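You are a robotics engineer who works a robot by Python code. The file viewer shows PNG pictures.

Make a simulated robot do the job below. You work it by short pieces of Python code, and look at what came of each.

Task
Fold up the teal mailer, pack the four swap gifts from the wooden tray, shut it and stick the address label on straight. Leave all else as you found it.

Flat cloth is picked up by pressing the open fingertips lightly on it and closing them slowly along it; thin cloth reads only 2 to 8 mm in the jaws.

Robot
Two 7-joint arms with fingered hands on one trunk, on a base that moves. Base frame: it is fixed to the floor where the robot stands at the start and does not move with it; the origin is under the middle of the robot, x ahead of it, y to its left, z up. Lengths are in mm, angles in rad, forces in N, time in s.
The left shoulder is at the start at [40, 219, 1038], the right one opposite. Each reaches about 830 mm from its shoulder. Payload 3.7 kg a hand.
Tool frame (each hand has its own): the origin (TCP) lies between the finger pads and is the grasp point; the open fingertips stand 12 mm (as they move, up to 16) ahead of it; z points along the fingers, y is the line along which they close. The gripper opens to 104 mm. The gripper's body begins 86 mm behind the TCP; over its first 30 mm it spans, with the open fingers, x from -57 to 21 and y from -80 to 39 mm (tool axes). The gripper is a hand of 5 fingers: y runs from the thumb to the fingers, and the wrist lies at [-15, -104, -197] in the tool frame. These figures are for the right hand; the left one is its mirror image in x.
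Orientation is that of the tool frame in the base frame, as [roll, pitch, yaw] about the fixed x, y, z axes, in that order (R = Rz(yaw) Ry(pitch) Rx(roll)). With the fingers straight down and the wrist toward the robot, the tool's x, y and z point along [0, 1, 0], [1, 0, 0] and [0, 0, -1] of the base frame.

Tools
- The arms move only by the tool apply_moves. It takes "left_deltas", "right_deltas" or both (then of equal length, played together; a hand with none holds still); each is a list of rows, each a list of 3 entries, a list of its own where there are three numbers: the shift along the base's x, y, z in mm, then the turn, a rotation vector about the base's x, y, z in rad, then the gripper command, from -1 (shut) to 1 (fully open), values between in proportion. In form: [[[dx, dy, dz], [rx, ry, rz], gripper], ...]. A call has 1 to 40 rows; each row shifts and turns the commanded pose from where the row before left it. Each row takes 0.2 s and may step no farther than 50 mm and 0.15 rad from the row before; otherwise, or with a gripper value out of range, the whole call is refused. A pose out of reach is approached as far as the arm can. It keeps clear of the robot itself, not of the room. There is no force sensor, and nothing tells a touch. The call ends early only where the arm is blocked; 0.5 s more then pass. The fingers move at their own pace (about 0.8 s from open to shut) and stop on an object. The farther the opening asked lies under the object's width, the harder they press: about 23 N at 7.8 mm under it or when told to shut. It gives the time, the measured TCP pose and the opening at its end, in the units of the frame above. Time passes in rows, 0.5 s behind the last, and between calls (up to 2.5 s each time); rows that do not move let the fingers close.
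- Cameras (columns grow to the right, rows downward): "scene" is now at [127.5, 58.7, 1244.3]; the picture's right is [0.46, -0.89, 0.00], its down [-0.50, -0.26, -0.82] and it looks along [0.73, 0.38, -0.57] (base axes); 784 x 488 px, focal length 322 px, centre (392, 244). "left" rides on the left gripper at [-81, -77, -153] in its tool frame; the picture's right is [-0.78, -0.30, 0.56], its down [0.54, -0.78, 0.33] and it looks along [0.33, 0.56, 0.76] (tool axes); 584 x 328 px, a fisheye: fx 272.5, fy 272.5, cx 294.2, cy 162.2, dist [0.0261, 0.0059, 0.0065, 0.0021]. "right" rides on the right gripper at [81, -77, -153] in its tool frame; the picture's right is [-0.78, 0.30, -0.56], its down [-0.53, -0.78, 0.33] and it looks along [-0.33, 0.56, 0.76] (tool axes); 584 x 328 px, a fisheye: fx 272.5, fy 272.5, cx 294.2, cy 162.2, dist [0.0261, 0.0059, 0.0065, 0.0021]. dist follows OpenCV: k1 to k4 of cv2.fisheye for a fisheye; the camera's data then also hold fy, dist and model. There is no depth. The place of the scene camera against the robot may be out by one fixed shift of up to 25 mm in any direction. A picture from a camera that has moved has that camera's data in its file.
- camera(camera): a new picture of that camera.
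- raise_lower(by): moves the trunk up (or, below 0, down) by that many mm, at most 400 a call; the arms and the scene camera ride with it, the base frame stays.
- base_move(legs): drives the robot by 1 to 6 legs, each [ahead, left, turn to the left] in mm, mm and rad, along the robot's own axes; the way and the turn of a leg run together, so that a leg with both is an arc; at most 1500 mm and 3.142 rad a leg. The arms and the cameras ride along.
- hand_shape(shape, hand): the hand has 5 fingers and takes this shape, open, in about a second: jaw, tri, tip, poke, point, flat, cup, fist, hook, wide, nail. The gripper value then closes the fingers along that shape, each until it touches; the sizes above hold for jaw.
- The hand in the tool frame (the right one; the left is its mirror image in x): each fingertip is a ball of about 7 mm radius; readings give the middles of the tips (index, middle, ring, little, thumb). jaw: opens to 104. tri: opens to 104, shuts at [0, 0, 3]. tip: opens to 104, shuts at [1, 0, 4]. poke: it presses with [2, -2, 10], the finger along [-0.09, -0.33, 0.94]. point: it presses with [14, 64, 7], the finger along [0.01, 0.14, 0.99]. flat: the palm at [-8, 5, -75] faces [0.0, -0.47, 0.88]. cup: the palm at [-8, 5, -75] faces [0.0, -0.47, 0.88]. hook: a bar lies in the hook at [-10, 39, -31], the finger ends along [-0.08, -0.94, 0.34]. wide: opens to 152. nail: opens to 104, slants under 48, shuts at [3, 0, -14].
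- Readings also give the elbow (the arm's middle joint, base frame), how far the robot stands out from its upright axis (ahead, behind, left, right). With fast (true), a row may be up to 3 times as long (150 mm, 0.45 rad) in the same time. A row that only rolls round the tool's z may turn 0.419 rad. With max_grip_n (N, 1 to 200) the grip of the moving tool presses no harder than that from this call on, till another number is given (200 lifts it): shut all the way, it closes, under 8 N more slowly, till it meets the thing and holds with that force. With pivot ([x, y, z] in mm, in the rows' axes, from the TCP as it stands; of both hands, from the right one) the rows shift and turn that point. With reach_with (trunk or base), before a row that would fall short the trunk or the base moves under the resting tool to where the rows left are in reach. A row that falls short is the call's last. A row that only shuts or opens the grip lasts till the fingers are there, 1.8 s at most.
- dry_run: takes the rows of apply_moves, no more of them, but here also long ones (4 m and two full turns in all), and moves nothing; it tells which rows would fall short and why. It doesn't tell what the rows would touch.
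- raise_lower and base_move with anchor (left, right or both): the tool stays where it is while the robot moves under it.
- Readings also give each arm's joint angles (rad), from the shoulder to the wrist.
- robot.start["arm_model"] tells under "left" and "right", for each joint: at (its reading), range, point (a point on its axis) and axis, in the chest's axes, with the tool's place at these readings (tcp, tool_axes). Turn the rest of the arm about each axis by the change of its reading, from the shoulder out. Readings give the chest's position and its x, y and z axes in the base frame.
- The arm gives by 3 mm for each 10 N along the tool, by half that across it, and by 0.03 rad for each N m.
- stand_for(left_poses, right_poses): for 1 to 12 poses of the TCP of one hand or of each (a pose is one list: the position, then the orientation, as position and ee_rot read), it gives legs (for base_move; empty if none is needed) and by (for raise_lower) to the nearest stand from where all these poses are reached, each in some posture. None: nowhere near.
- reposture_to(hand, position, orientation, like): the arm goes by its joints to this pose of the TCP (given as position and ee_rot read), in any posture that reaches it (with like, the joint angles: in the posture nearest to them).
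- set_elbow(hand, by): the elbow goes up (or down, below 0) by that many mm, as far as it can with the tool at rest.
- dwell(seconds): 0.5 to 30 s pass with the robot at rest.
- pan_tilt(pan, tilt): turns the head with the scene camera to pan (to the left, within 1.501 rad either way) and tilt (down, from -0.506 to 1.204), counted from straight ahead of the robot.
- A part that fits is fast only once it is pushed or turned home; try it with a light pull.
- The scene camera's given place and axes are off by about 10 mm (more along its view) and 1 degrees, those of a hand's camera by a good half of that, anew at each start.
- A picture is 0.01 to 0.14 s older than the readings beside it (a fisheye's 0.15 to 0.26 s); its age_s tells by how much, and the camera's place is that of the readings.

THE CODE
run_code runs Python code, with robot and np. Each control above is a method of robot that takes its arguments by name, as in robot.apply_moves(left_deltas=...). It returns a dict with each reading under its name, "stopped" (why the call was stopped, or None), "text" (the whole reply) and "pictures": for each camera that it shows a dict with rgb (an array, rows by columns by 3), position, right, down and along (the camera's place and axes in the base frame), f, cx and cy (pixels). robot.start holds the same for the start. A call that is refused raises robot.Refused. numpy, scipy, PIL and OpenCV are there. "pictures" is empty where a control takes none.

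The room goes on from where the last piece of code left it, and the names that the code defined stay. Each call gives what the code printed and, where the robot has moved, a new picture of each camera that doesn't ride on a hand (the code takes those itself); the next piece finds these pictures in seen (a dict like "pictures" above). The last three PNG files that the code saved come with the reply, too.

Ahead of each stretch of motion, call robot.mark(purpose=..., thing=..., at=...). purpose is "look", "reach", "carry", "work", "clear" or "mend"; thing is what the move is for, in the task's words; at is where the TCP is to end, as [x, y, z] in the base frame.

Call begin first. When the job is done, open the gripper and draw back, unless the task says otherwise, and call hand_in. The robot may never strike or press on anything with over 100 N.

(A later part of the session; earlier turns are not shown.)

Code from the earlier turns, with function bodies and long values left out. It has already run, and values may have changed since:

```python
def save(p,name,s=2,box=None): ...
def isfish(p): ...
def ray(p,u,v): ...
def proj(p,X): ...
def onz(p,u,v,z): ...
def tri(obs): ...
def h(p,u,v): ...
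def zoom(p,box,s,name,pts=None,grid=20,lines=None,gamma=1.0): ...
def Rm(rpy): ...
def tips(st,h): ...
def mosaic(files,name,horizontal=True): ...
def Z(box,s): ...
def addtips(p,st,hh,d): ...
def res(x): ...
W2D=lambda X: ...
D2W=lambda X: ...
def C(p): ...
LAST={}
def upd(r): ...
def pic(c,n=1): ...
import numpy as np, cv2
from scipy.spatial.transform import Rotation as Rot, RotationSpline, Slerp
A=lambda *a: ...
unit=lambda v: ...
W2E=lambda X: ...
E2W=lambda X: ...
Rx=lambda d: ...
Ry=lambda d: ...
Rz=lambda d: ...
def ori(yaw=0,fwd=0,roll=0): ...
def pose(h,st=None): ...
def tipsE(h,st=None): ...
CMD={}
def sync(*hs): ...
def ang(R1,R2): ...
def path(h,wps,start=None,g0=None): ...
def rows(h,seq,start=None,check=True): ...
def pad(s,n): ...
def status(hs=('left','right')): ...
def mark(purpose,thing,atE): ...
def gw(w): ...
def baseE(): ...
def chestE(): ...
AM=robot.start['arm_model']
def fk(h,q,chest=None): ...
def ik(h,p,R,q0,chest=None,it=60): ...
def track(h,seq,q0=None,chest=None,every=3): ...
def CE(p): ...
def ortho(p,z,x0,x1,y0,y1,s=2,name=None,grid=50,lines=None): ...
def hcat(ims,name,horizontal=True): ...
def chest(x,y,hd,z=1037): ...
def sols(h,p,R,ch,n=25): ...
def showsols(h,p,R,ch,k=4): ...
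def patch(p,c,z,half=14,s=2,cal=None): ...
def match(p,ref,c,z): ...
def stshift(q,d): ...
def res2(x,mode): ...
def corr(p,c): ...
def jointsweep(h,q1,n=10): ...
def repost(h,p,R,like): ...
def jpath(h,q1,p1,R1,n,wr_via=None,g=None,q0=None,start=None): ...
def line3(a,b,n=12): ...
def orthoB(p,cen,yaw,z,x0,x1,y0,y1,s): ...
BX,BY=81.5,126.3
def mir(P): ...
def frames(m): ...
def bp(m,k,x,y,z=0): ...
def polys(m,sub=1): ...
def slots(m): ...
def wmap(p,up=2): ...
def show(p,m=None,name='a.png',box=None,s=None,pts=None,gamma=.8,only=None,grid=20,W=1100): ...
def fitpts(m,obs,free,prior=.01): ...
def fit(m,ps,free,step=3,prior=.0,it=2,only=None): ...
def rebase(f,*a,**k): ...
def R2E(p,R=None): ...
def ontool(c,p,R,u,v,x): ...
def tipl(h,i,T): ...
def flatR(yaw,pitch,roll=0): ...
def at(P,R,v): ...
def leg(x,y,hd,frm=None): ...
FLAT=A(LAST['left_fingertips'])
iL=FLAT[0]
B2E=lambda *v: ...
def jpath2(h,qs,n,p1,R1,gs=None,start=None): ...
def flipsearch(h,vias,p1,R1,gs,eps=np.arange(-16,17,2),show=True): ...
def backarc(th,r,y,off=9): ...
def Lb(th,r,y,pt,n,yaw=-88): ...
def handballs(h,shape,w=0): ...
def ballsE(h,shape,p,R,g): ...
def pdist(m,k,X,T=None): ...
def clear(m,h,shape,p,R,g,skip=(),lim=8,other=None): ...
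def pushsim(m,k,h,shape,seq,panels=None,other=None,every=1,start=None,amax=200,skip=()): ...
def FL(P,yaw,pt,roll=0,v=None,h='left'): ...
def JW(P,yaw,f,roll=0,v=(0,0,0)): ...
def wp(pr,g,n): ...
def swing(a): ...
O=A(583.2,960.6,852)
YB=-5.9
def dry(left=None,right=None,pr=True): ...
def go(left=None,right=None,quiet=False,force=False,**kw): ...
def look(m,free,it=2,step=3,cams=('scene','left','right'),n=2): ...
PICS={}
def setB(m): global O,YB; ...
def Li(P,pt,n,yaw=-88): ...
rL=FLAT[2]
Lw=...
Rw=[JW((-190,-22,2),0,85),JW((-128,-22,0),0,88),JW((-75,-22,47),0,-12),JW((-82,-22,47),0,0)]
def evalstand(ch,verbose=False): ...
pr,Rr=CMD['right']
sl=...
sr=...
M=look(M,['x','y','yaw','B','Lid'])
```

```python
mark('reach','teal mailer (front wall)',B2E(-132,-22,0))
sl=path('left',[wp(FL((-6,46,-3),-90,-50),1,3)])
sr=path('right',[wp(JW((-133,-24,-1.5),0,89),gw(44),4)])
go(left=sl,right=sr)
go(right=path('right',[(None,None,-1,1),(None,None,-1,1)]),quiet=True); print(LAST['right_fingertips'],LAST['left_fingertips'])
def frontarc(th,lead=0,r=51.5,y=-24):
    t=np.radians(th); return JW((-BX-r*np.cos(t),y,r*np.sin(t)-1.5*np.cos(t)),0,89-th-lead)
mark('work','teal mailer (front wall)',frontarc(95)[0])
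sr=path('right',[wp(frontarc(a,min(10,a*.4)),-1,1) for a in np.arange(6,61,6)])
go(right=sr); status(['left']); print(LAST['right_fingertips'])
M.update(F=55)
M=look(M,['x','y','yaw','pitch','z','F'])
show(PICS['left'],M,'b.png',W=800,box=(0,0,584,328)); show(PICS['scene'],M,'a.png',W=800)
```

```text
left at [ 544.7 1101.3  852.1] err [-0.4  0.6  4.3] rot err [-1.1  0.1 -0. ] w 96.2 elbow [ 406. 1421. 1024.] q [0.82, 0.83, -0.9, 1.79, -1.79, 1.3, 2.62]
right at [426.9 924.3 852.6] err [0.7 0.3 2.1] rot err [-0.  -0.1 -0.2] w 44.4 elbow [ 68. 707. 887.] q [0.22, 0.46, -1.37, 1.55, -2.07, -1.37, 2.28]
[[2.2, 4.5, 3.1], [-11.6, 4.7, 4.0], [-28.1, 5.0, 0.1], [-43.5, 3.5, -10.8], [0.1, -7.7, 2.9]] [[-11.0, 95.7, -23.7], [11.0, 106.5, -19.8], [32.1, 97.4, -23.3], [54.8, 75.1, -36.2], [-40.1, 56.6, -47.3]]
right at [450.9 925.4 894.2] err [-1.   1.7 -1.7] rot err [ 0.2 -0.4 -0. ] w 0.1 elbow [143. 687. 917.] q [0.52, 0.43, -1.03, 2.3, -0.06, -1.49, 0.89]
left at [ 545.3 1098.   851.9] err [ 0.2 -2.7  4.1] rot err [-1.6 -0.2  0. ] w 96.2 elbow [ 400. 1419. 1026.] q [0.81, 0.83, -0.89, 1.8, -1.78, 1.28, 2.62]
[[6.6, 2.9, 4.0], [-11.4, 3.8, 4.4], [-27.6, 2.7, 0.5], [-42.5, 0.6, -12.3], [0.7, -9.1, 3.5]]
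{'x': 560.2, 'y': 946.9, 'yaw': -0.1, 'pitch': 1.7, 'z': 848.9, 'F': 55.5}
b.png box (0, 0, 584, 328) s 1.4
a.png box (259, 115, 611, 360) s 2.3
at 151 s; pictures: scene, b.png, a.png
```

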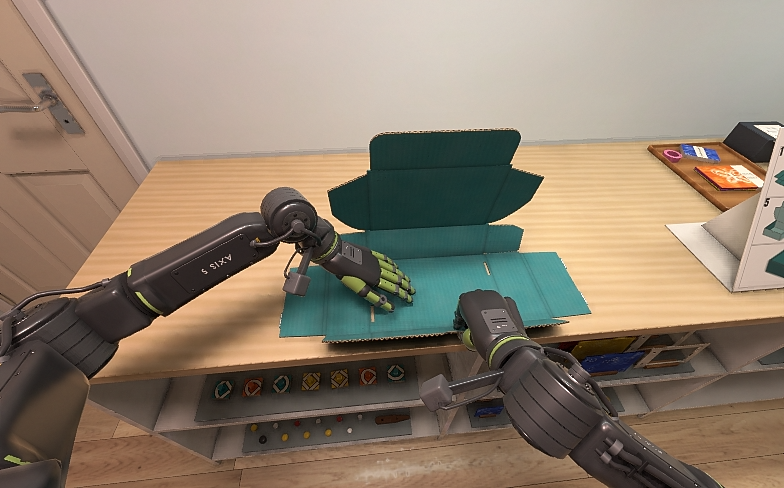

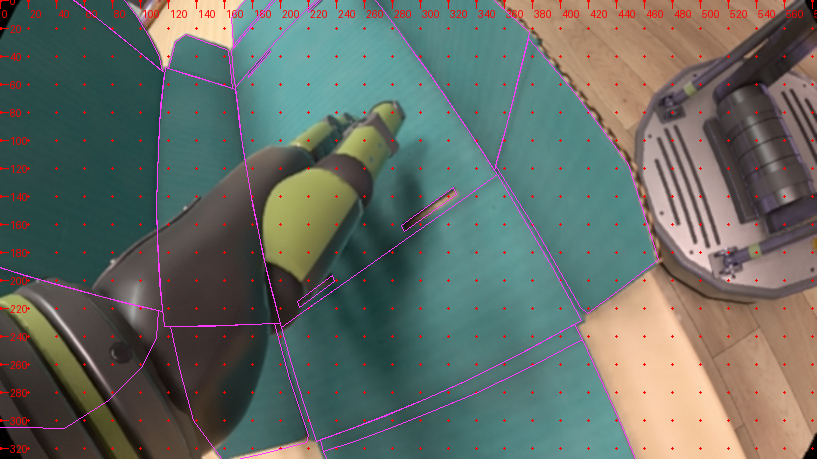

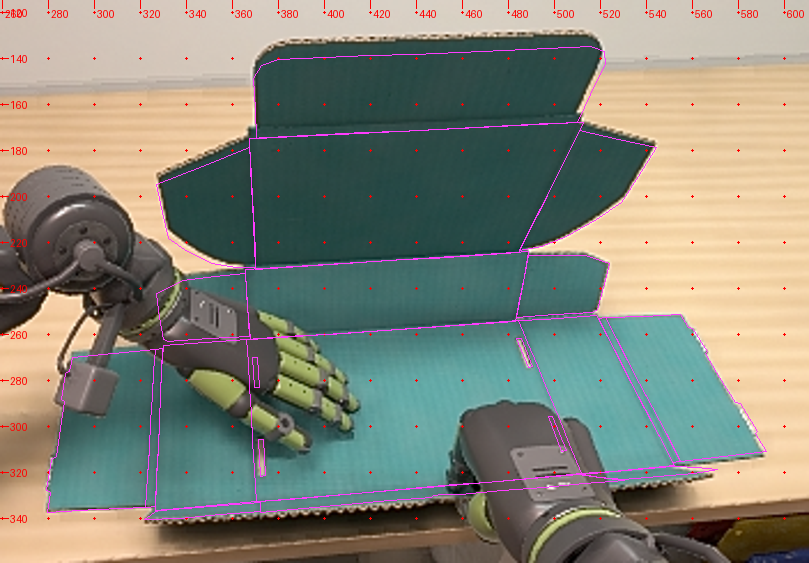

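```python
M.update(pitch=0,z=852)
sr=path('right',[wp(frontarc(a,l),-1,1) for a,l in[(66,10),(72,10),(78,9),(84,8),(88,7),(91,6)]])
go(right=sr); status(['left']); print(LAST['right_fingertips'])
M.update(F=88)
M=look(M,['x','y','yaw','F','B','Lid']); print(pdist(M,'F',tipsE('right'))[1])
show(PICS['left'],M,'b.png',W=800,box=(0,0,584,328)); show(PICS['right'],M,'a.png',W=800,box=(0,0,584,328))
```

```text
right at [476.6 925.2 902.8] err [-2.   1.7 -0.7] rot err [-0.1  0.2 -0.2] w 0.1 elbow [239. 719. 962.] q [0.8, 0.23, -0.89, 1.96, 0.49, -1.83, 0.77]
left at [ 545.8 1098.2  851.6] err [ 0.7 -2.5  3.8] rot err [-1.6 -0.1  0. ] w 96.2 elbow [ 400. 1419. 1026.] q [0.81, 0.83, -0.89, 1.8, -1.78, 1.29, 2.62]
[[6.9, 2.0, 4.5], [-10.6, 3.1, 3.7], [-27.4, 2.9, -0.9], [-42.5, 0.6, -12.3], [1.4, -9.4, 2.5]]
{'x': 559.8, 'y': 948.8, 'yaw': -0.4, 'F': 90.5, 'B': 78.0, 'Lid': 23.2}
[[-127.6  -17.3    0.4]
 [-128.2  -34.8    1.5]
 [-132.8  -51.6    1.9]
 [-144.4  -66.7    1.1]
 [-131.1  -22.7  -10.6]]
b.png box (0, 0, 584, 328) s 1.4
a.png box (0, 0, 584, 328) s 1.4
at 153 s; pictures: scene, b.png, a.png
```

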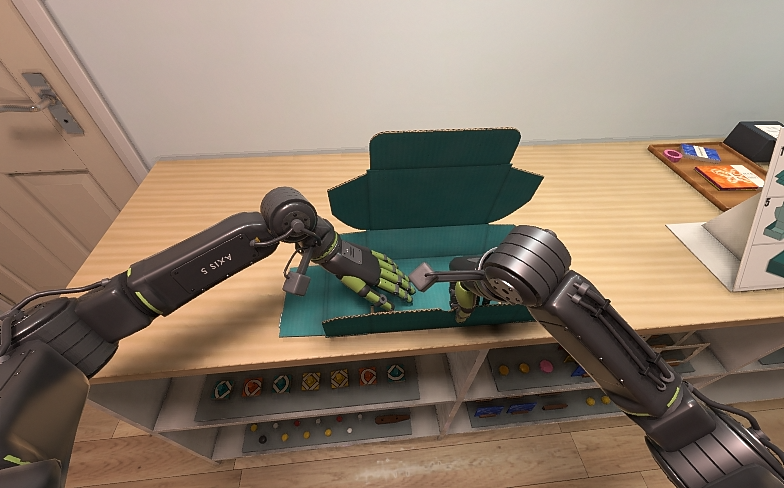

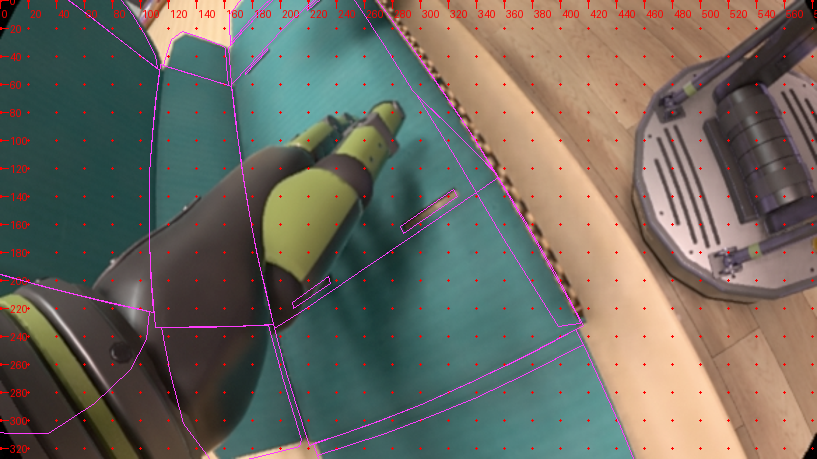

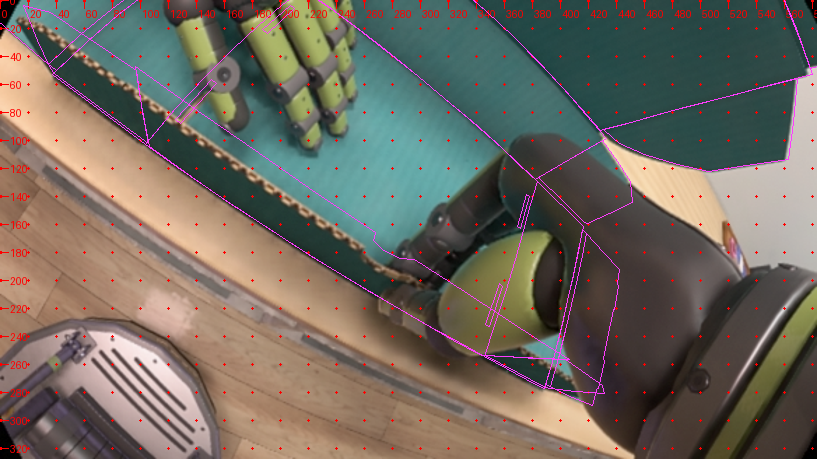

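```python
M.update(F=90,B=79,Lid=24); setB(M)
pr,Rr=CMD['right']; sr=path('right',[(pr+Rz(YB)@A(4,0,-2.5),None,None,2)])
sl=path('left',[wp(FL((0,110,45),-90,-44),1,3),Li((35,222,70),-28,4),Li((99,224,42),-22,3),Li((99,181,14),-20,3)])
sl2=path('left',[Li((58,178,14),-20,3),wp(FL((36,142,14),-80,-24),1,3),wp(FL((34,112,15),-62,-30),1,3),wp(FL((44,91,15),-48,-34),1,2)],start=sl[-1][:2])
oth=('right','jaw',*sr[-1])
m2=pushsim(M,'eBl','left','flat',sl+sl2,other=oth); dry(left=sl+sl2); q=track('left',sl+sl2,every=4)
```

```text
0 eBl 0  []
1 eBl 0  []
2 eBl 0  []
3 eBl 0  []
4 eBl 0  []
5 eBl 0  []
6 eBl 0  []
7 eBl 0  []
8 eBl 0  []
9 eBl 0  []
10 eBl 0  []
11 eBl 0  []
12 eBl 0  []
13 eBl 7 eBl by index at (96,180,-8) []
14 eBl 21 eBl by index at (94,180,-8) ['Sl-index 7']
15 eBl 34 eBl by index at (91,183,-7) ['Sl-index 7']
16 eBl 48 eBl by index at (87,186,-7) ['Sl-index 6', 'desk-index 8']
17 eBl 63 eBl by index at (83,191,-7) ['Sl-index 5', 'desk-index 7']
18 eBl 79 eBl by middle at (86,174,-7) ['Sl-index 5', 'desk-index 7']
19 eBl 90 eBl by middle at (86,173,-8) ['base-middle 8', 'Sl-index 5', 'desk-index 7']
20 eBl 102 eBl by middle at (86,173,-8) ['base-index 6', 'Sl-index 6']
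21 eBl 114 eBl by middle at (87,174,-8) ['base-index 7']
22 eBl 126 eBl by middle at (88,173,-7) ['base-index 8', 'eFl-thumb 3']
23 eBl 140 eBl by middle at (89,174,-8) ['base-middle 8', 'eFl-thumb -1']
dry: ['every row is in reach']
3 [ 559. 1193.  884.] elb [ 357. 1497. 1065.] wr [ 573. 1299. 1081.] q [0.66, 1.14, -0.71, 1.8, -1.43, 1.18, 2.3] margin 0.70 j7 
7 [ 629. 1257.  874.] elb [ 358. 1490. 1052.] wr [ 640. 1408. 1039.] q [0.62, 1.09, -0.59, 1.32, -1.1, 1.27, 1.79] margin 0.74 j6 
11 [ 669. 1230.  824.] elb [ 392. 1434. 1018.] wr [ 679. 1396.  974.] q [0.71, 0.86, -0.62, 0.96, -1.12, 1.33, 1.59] margin 0.68 j6 
15 [ 628. 1206.  814.] elb [ 361. 1459. 1009.] wr [ 638. 1374.  962.] q [0.54, 0.93, -0.59, 1.23, -1.09, 1.18, 1.67] margin 0.83 j6 
19 [ 558. 1173.  821.] elb [ 319. 1514. 1047.] wr [ 533. 1323.  985.] q [0.34, 1.17, -0.67, 1.81, -1.35, 0.67, 2.26] margin 0.70 j4 
23 [ 529. 1110.  836.] elb [ 246. 1365.  879.] wr [ 456. 1215. 1020.] q [0.06, 0.4, -0.09, 2.16, -2.53, 1.38, 2.98] margin 0.02 j7
at 153 s; pictures: scene
```

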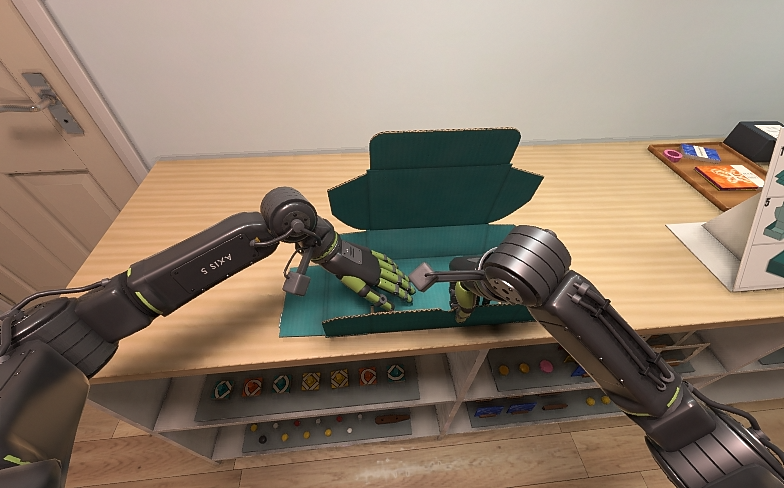

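```python
sl=path('left',[wp(FL((0,110,45),-90,-44),1,3),Li((35,222,70),-28,4),Li((102,224,44),-22,3),Li((103,181,21),-20,3)])
mark('reach','teal mailer (back left ear)',sl[-1][0])
go(left=sl,right=sr)
M=look(M,['x','y','yaw','B','Lid']); setB(M); print(pdist(M,'eBl',tipsE('left'))[1]); print(pdist(M,'F',tipsE('right'))[1])
show(PICS['left'],M,'b.png',W=800,box=(100,0,584,328))
```

```text
left at [ 671.3 1210.   821.1] err [-1.5  1.  -0.2] rot err [ 0.1 -0.1 -0.1] w 0.0 elbow [ 395. 1426. 1015.] q [0.73, 0.83, -0.63, 0.98, -1.13, 1.3, 1.62]
right at [483.1 925.1 903. ] err [0.5 1.6 2. ] rot err [-0.1 -0.5 -0.3] w 0.1 elbow [239. 719. 962.] q [0.8, 0.23, -0.89, 1.95, 0.48, -1.81, 0.77]
{'x': 569.2, 'y': 939.2, 'yaw': -6.6, 'B': 73.8, 'Lid': 24.6}
[[103.3 197.2  18.7]
 [107.8 190.3  -4.6]
 [114.6 203.  -22.9]
 [124.  231.4 -39.8]
 [100.5 239.   54.3]]
[[-127.6  -17.4    1.1]
 [-127.9  -33.5    2.4]
 [-133.8  -50.4    2.4]
 [-144.7  -66.     5. ]
 [-130.7  -24.6  -10.7]]
b.png box (100, 0, 584, 328) s 1.7
at 157 s; pictures: scene, b.png
```

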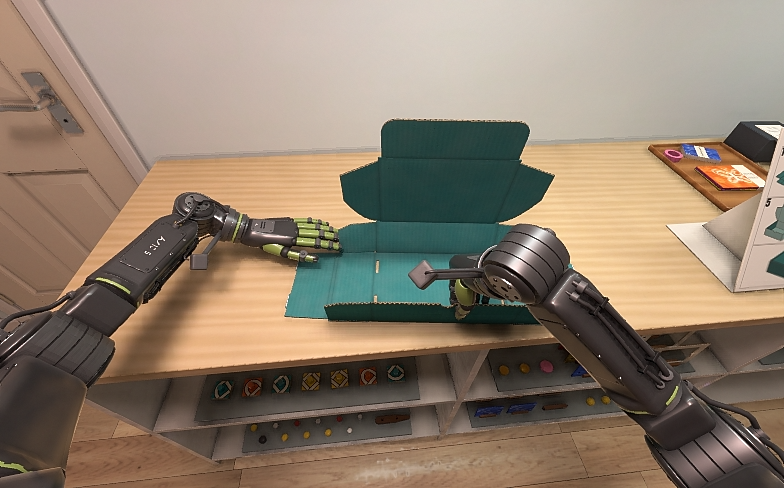

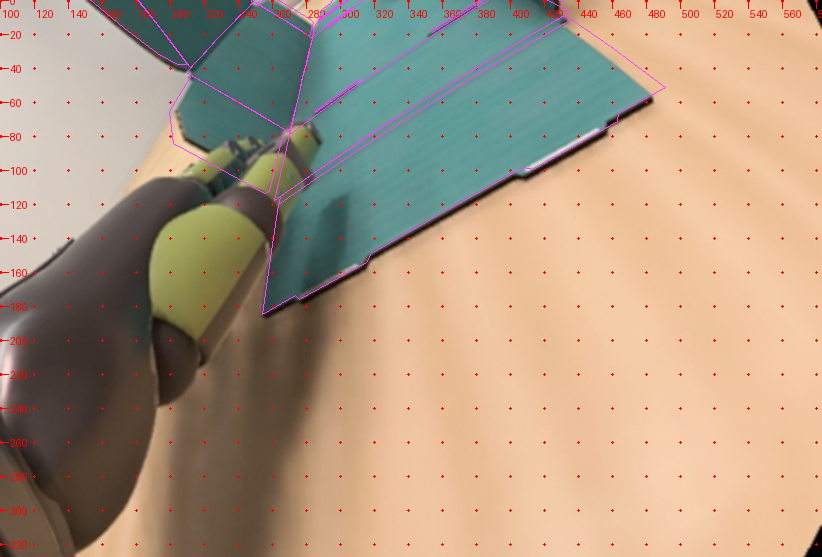

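```python
p0,R0_=CMD['left']
go(left=path('left',[(p0+A(2,30,4),None,1,3)]),quiet=True)
M=look(M,['x','y','yaw','B','Lid','eBl']); setB(M)
sl=path('left',[Li((106,224,24),-20,3,yaw=-85),Li((104,182,21),-20,3,yaw=-85)])
m2=pushsim(M,'eBl','left','flat',sl)
go(left=sl)
M=look(M,['x','y','yaw','B','Lid','eBl']); setB(M); print(pdist(M,'eBl',tipsE('left'))[1])
show(PICS['left'],M,'b.png',W=800,box=(100,0,584,328))
```

```text
{'x': 569.3, 'y': 938.7, 'yaw': -6.5, 'B': 73.9, 'Lid': 24.3, 'eBl': 3.1}
0 eBl 3  []
1 eBl 3  []
2 eBl 3  []
3 eBl 3  []
4 eBl 3  []
5 eBl 3  []
left at [ 705.7 1188.   821.9] err [-0.6  0.8  0.6] rot err [0.3 0.2 0.3] w 0.0 elbow [ 434. 1371. 1025.] q [0.94, 0.66, -0.7, 0.63, -1.19, 1.41, 1.49]
{'x': 569.0, 'y': 934.3, 'yaw': -6.4, 'B': 72.5, 'Lid': 25.7, 'eBl': 4.7}
[[113.6 182.4 -17.3]
 [117.8 173.1 -38.4]
 [125.5 182.6 -59.1]
 [135.7 208.4 -79.4]
 [110.9 228.5  12.5]]
b.png box (100, 0, 584, 328) s 1.7
at 160 s; pictures: scene, b.png
```

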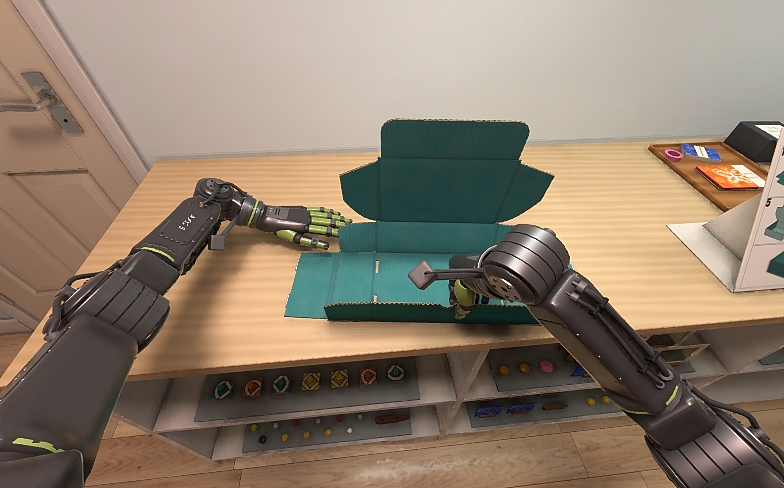

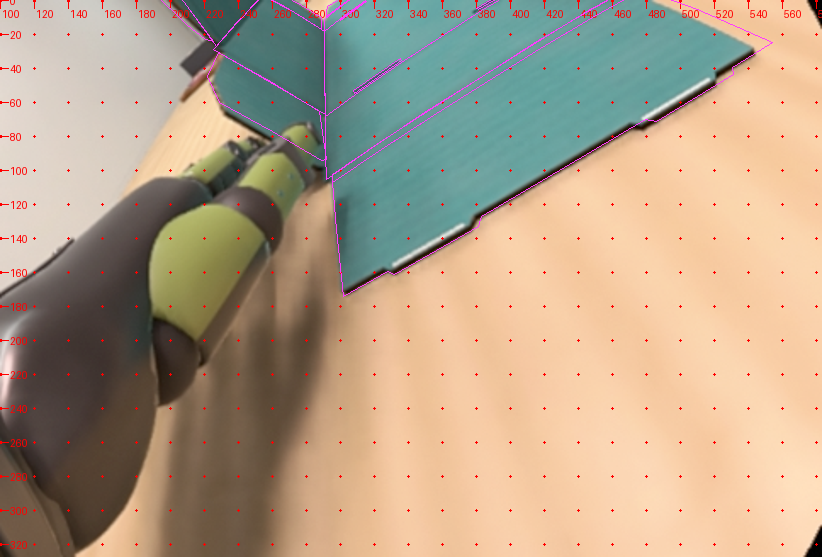

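```python
M.update(y=936.5,eBl=0); setB(M)
sl2=path('left',[Li((60,178,25),-20,4,yaw=-84),wp(FL((38,142,30),-78,-23),1,3),wp(FL((36,113,32),-64,-27),1,3),wp(FL((42,97,31),-56,-29),1,2)])
m2=pushsim(dict(M,B=80),'eBl','left','flat',sl2,other=('right','jaw',*CMD['right'],-1),every=2)
mark('work','teal mailer (back left ear)',sl2[-1][0])
go(left=sl2); status(['right'])
M.update(eBl=125,B=78)
M=look(M,['x','y','yaw','B','Lid','eBl']); print(pdist(M,'eBl',tipsE('left'))[1])
show(PICS['left'],M,'b.png',W=800,box=(100,0,584,328)); show(PICS['right'],M,'a.png',W=800,box=(0,0,484,250))
```

```text
0 eBl 0  []
2 eBl 22 eBl by index at (104,180,-8) []
4 eBl 49 eBl by index at (100,186,-8) []
6 eBl 79 eBl by middle at (103,174,-7) []
8 eBl 101 eBl by middle at (105,175,-7) []
10 eBl 122 eBl by middle at (105,174,-8) []
11 eBl 131 eBl by middle at (105,174,-7) []
left at [ 565.3 1114.6  844.9] err [-1.3  1.9  1.7] rot err [-0.1  0.1  0. ] w 0.0 elbow [ 339. 1482. 1016.] q [0.44, 1.01, -0.68, 1.96, -2.0, 0.77, 3.01]
right at [482.9 925.5 901.9] err [0.3 2.1 0.9] rot err [-0.  -0.3 -0.2] w 0.1 elbow [239. 719. 962.] q [0.8, 0.23, -0.89, 1.94, 0.49, -1.81, 0.77]
{'x': 568.2, 'y': 936.4, 'yaw': -6.0, 'B': 73.4, 'Lid': 26.3, 'eBl': 129.8}
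[[ 98.8 195.7 -23.7]
 [103.1 174.6 -11.1]
 [109.5 152.7 -17.2]
 [117.2 129.9 -41.5]
 [ 98.4 220.7 -70.9]]
b.png box (100, 0, 584, 328) s 1.7
a.png box (0, 0, 484, 250) s 1.7
at 163 s; pictures: scene, b.png, a.png
```

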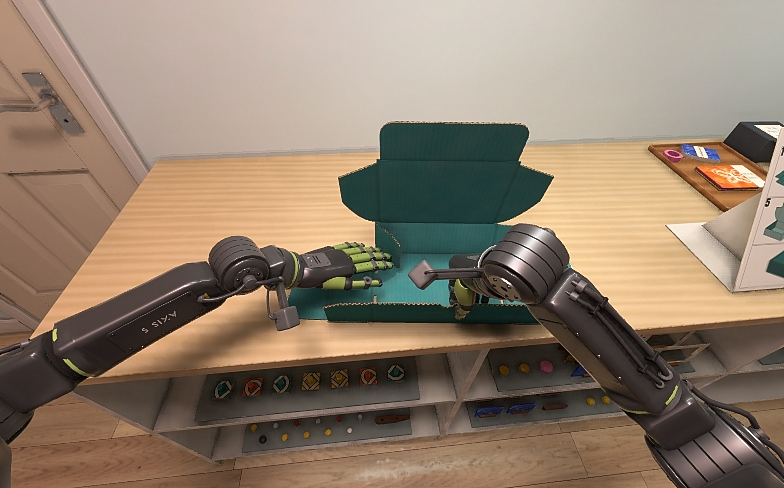

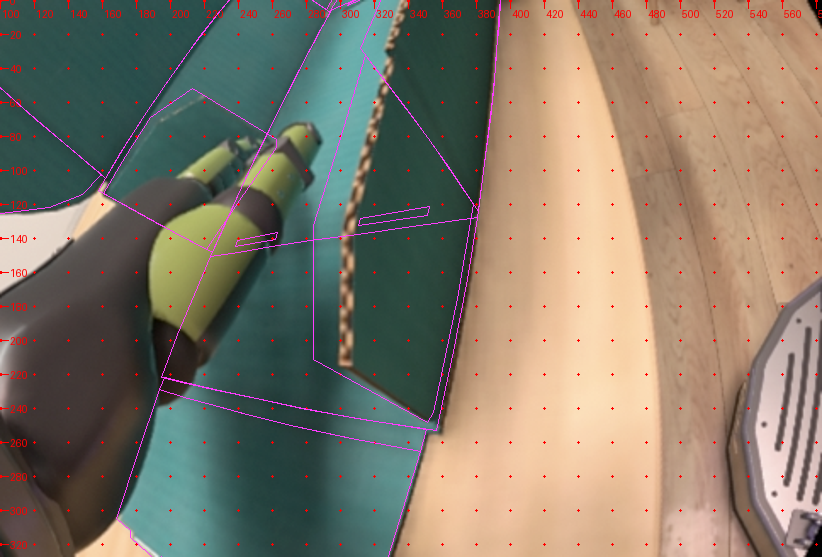

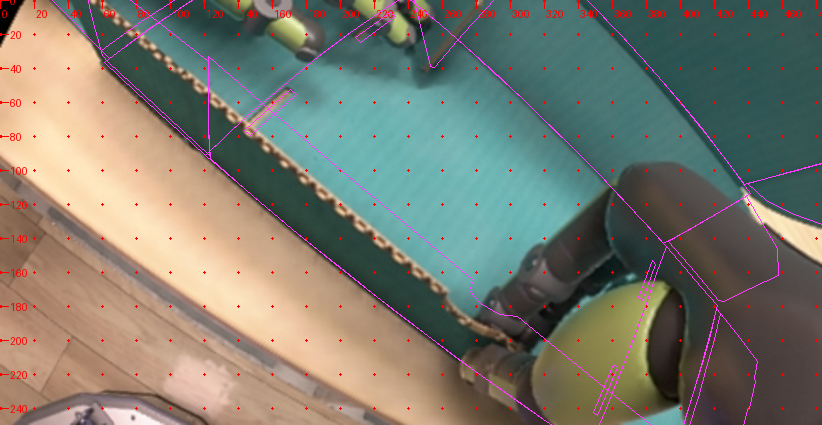

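```python
M.update(F=90,eBl=65,B=74); setB(M)
def turnabout(pR,P,axis,deg):
    Q=Rot.from_rotvec(unit(axis)*np.radians(deg)).as_matrix(); return A(P)+Q@(pR[0]-A(P)),Q@pR[1]
p1,R1=turnabout(CMD['right'],B2E(-BX,0,0),Rz(YB)@A(0,1,0),8)
sr=path('right',[(p1+A(0,0,-3),R1,None,3)]); dry(right=sr)
sl=path('left',[wp(FL((20,140,55),-64,-26),1,3),wp(FL((-25,175,100),-72,-22),1,3),wp(FL((-108,182,98),-70,-18,v=rL),1,4),wp(FL((-102,180,46),-68,-20,v=rL),1,3)])
sl2=path('left',[wp(FL((-55,172,46),-72,-22,v=rL),1,4),wp(FL((-32,142,48),-82,-27),1,3),wp(FL((-42,113,50),-94,-32,v=iL),1,3),wp(FL((-46,92,50),-102,-35,v=iL),1,2)],start=sl[-1][:2])
m2=pushsim(M,'eFl','left','flat',sl+sl2,other=('right','jaw',*sr[-1])); dry(left=sl+sl2); q=track('left',sl+sl2,every=4)
```

```text
dry: ['every row is in reach']
0 eFl 0  ['eBl-ring -7']
1 eFl 0  ['eBl-ring -7']
2 eFl 0  ['eBl-ring -2']
3 eFl 0  []
4 eFl 0  []
5 eFl 0  []
6 eFl 0  []
7 eFl 0  []
8 eFl 0  []
9 eFl 0  []
10 eFl 0  []
11 eFl 0  []
12 eFl 0  []
13 eFl 0  []
14 eFl 10 eFl by ring at (-127,176,-7) []
15 eFl 24 eFl by ring at (-127,175,-7) []
16 eFl 38 eFl by ring at (-127,178,-7) []
17 eFl 53 eFl by middle at (-126,158,-8) []
18 eFl 70 eFl by middle at (-128,167,-8) []
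19 eFl 80 eFl by middle at (-129,176,-8) []
20 eFl 92 eFl by middle at (-131,178,-7) ['eBl-little 7']
21 eFl 108 eFl by middle at (-132,182,-7) ['eBl-little -2']
22 eFl 122 eFl by middle at (-132,187,-8) ['eBl-little -0']
23 eFl 132 eFl by index at (-132,167,-8) ['eBl-little 6']
24 eFl 143 eFl by index at (-132,170,-7) []
dry: ['every row is in reach']
3 [ 554. 1180.  876.] elb [ 321. 1534. 1104.] wr [ 523. 1332. 1037.] q [0.57, 1.34, -0.88, 1.93, -1.22, 0.57, 2.32] margin 0.59 j4 
7 [ 474. 1202.  898.] elb [ 278. 1560. 1185.] wr [ 451. 1368. 1046.] q [0.35, 1.65, -0.88, 2.16, -0.58, 0.38, 1.69] margin 0.35 j4 
11 [ 429. 1197.  863.] elb [ 272. 1562. 1184.] wr [ 399. 1364. 1009.] q [0.44, 1.66, -1.18, 2.26, -0.23, 0.2, 1.22] margin 0.25 j4 
15 [ 467. 1191.  843.] elb [ 291. 1554. 1144.] wr [ 445. 1354.  995.] q [0.43, 1.52, -1.07, 2.11, -0.76, 0.31, 1.75] margin 0.41 j4 
19 [ 538. 1179.  857.] elb [ 338. 1521. 1094.] wr [ 548. 1328. 1024.] q [0.7, 1.28, -1.01, 1.81, -1.06, 0.79, 2.0] margin 0.70 j4 
23 [ 568. 1127.  871.] elb [ 404. 1452. 1066.] wr [ 614. 1247. 1053.] q [0.95, 0.98, -1.06, 1.59, -1.22, 1.15, 2.01] margin 0.85 j6 
24 [ 570. 1115.  873.] elb [ 416. 1436. 1065.] wr [ 623. 1228. 1059.] q [0.99, 0.92, -1.08, 1.54, -1.24, 1.22, 1.99] margin 0.79 j6
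at 163 s; pictures: scene
```

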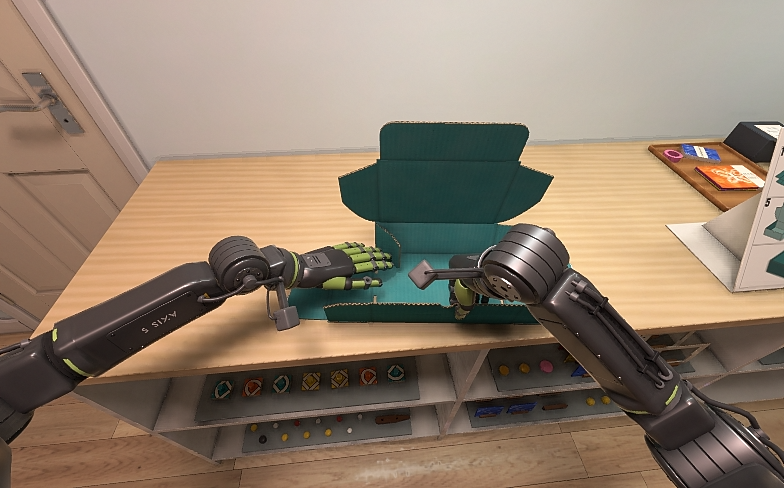

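```python
sl=path('left',[wp(FL((18,145,50),-64,-26),1,3),wp(FL((-25,178,100),-72,-22),1,3),wp(FL((-112,182,98),-70,-18,v=rL),1,4),wp(FL((-108,180,46),-68,-20,v=rL),1,3)])
mark('reach','teal mailer (front left ear)',sl[-1][0])
go(left=sl,right=sr)
M=look(M,['x','y','yaw','B','Lid','eBl']); print(pdist(M,'eFl',tipsE('left'))[1])
show(PICS['scene'],M,'b.png',W=900,box=(240,180,480,350)); show(PICS['right'],M,'a.png',W=800,box=(0,0,484,250))
```

```text
left at [ 425.3 1197.4  842.4] err [-0.1  0.3  1.1] rot err [-0.   0.2 -0.3] w 0.0 elbow [ 277. 1559. 1172.] q [0.23, 1.63, -1.03, 2.24, -0.14, 0.16, 1.09]
right at [489.3 924.9 901.8] err [-0.1  2.2  3.9] rot err [ 0.1 -0.7 -0.2] w 0.1 elbow [261. 712. 985.] q [0.9, 0.22, -0.92, 1.8, 0.66, -1.82, 0.78]
{'x': 569.2, 'y': 937.8, 'yaw': -5.8, 'B': 72.6, 'Lid': 26.1, 'eBl': 67.4}
[[-129.3  164.   -67.8]
 [-128.1  161.1  -43.4]
 [-129.3  177.8  -25.2]
 [-131.9  210.2  -14.5]
 [-136.2  195.2 -110.6]]
b.png box (240, 180, 480, 350) s 3.8
a.png box (0, 0, 484, 250) s 1.7
at 166 s; pictures: scene, b.png, a.png
```

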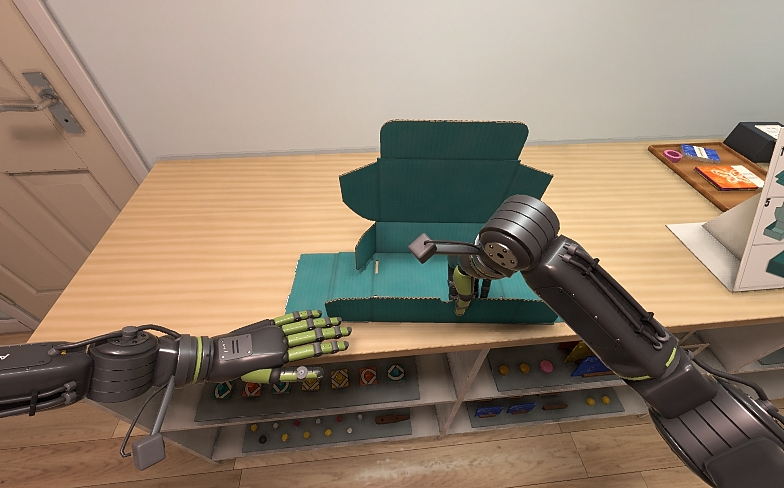

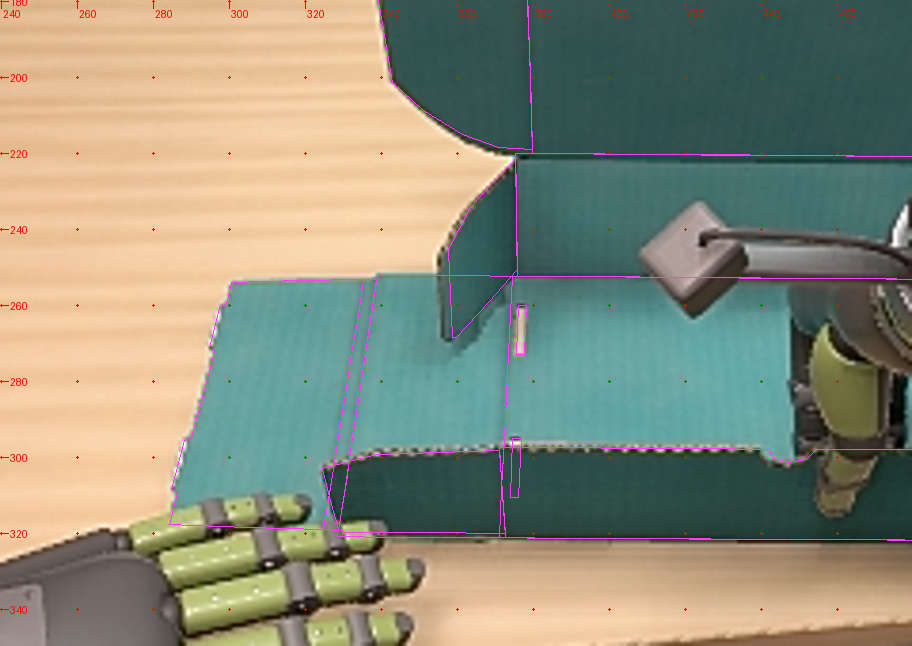

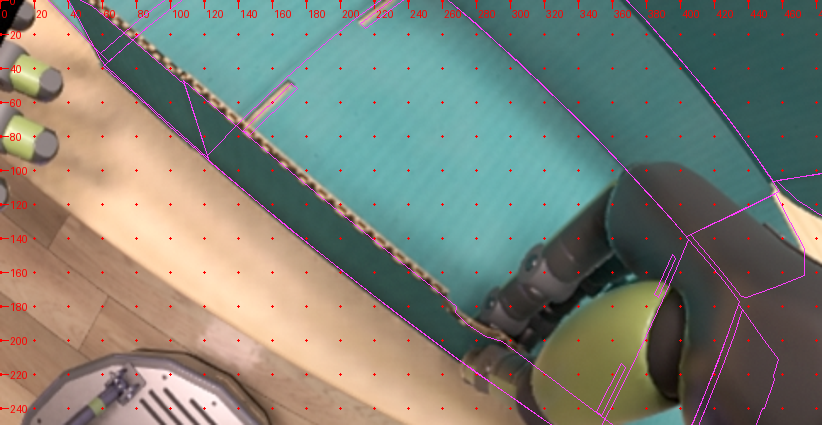

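```python
M.update(F=91,eBl=64); setB(M)
sl2=path('left',[wp(FL((-57,173,46),-72,-22,v=rL),1,5),wp(FL((-36,140,48),-82,-27),1,3),wp(FL((-50,114,50),-94,-32,v=iL),1,3),wp(FL((-53,99,50),-102,-35,v=iL),1,2)])
m2=pushsim(M,'eFl','left','flat',sl2,other=('right','jaw',*CMD['right'],-1),every=2)
mark('work','teal mailer (front left ear)',sl2[-1][0])
go(left=sl2); status(['right'])
M.update(eFl=130)
M=look(M,['x','y','yaw','B','Lid']); print(pdist(M,'eFl',tipsE('left'))[1])
show(PICS['scene'],M,'b.png',W=900,box=(240,180,480,350)); show(PICS['right'],M,'a.png',W=800,box=(0,0,484,250))
```

```text
0 eFl 0  []
2 eFl 9 eFl by ring at (-127,175,-7) []
4 eFl 35 eFl by ring at (-128,178,-7) []
6 eFl 69 eFl by middle at (-128,164,-8) []
8 eFl 95 eFl by middle at (-131,171,-7) []
10 eFl 126 eFl by middle at (-133,179,-8) []
12 eFl 146 eFl by index at (-132,160,-7) []
left at [ 563.2 1125.9  873.8] err [-1.4  1.5  1.2] rot err [0.2 0.4 0.2] w 96.0 elbow [ 406. 1440. 1044.] q [0.87, 0.91, -0.89, 1.58, -1.32, 1.3, 2.03]
right at [489.6 924.9 901.7] err [0.2 2.1 3.8] rot err [ 0.1 -0.7 -0.2] w 0.1 elbow [261. 712. 985.] q [0.9, 0.22, -0.92, 1.8, 0.66, -1.82, 0.79]
{'x': 569.3, 'y': 937.7, 'yaw': -6.0, 'B': 72.4, 'Lid': 26.3}
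[[-138.3  159.4    4.6]
 [-134.   184.6    3.3]
 [-137.7  199.3  -14.6]
 [-147.6  206.3  -46. ]
 [-156.2  114.4  -17.8]]
b.png box (240, 180, 480, 350) s 3.8
a.png box (0, 0, 484, 250) s 1.7
at 170 s; pictures: scene, b.png, a.png
```

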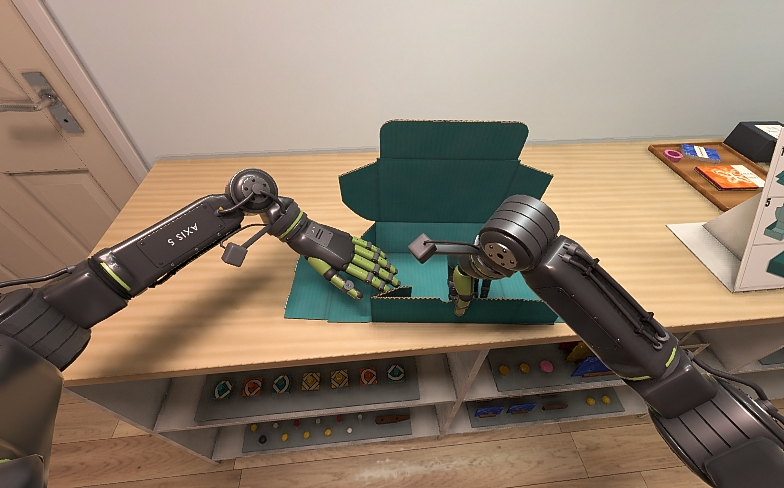

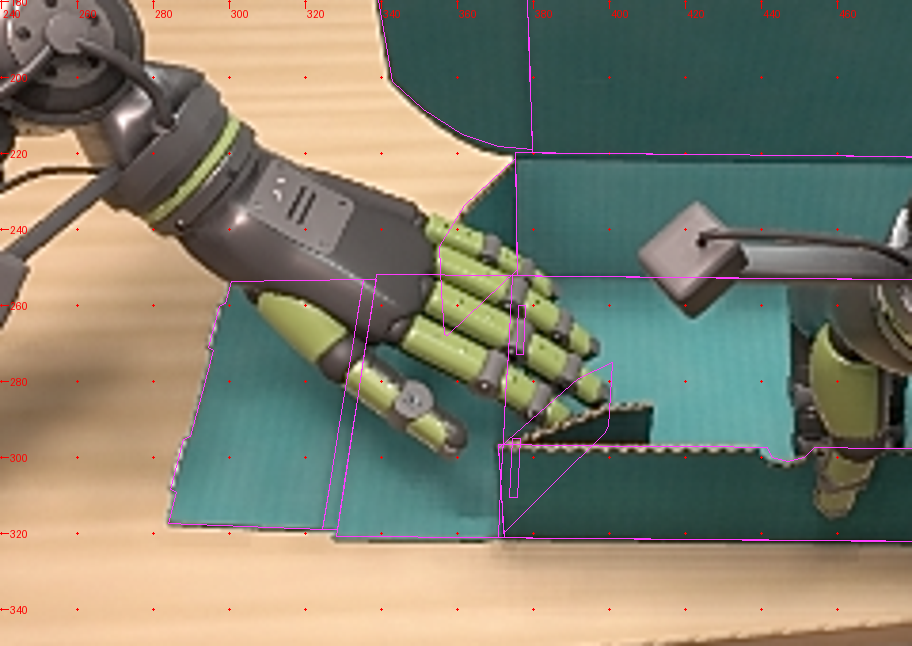

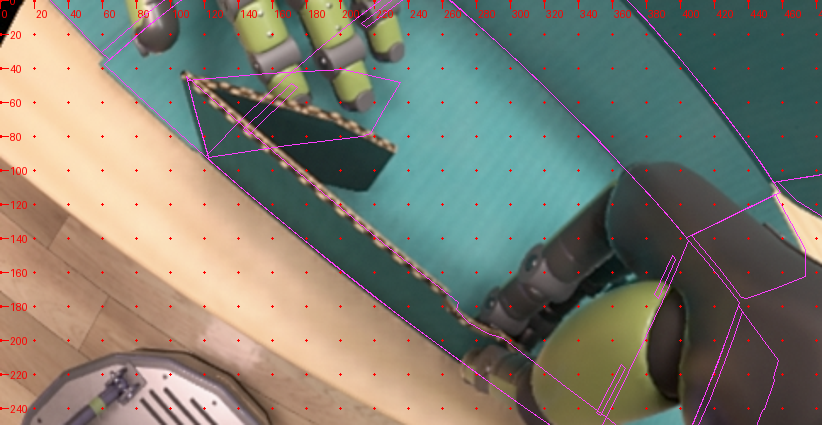

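```python
look(M,[])
M['eFl']=150
show(PICS['scene'],M,'a.png',only=['base','F','B','Lid','Sl','Sr','Il','Ir','eFl','eBl','eFr','eBr'])
show(PICS['left'],None,'b.png',grid=0)
show(PICS['right'],None,'c.png',grid=0)
print(LAST['text'])
```

```text
a.png box (263, 137, 618, 342) s 3.1
b.png box (0, 0, 584, 328) s 1.9
c.png box (0, 0, 584, 328) s 1.9
time_s: 169.9
left_position: [-561.3, 1126.8, 873.8]
left_ee_rot: [3.045, 0.007, 0.618]
left_gripper_width: 96.0
left_shape: flat
left_fingertips: [[-11.3, 95.9, -25.3], [11.4, 106.2, -19.8], [32.9, 97.8, -24.1], [54.1, 74.5, -36.0], [-40.1, 56.6, -47.3]]
left_joint angles: [0.866, 0.909, -0.894, 1.583, -1.325, 1.3, 2.026]
left_elbow: [-906.5, 1189.7, 1044.2]
right_position: [-444.9, 947.2, 901.7]
right_ee_rot: [-2.876, -0.016, 2.484]
right_gripper_width: 0.1
right_shape: jaw
right_fingertips: [[5.7, 2.9, 3.6], [-9.9, 4.4, 3.9], [-27.6, -0.1, -0.6], [-42.5, 0.6, -12.3], [0.3, -9.0, 3.0]]
right_joint angles: [0.904, 0.222, -0.925, 1.801, 0.661, -1.82, 0.787]
right_elbow: [-412.3, 636.7, 984.9]
left joints allow a turn about the tool's z of: [5.236, -0.698]
trunk travel left (down, up): [-407.0, 64.0]
robot x, y, heading: [-811.6, 690.1, 0.608]
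stands out: [520.0, 340.0, 538.0, 339.0]
chest position: [-812.1, 695.5, 1167.6]
chest axes: [[0.8178, 0.5755, -0.0012], [-0.5755, 0.8178, -0.0013], [0.0002, 0.0017, 1.0]]
head pan, tilt: [0.201, 0.801]
at 170 s; pictures: a.png, b.png, c.png
```

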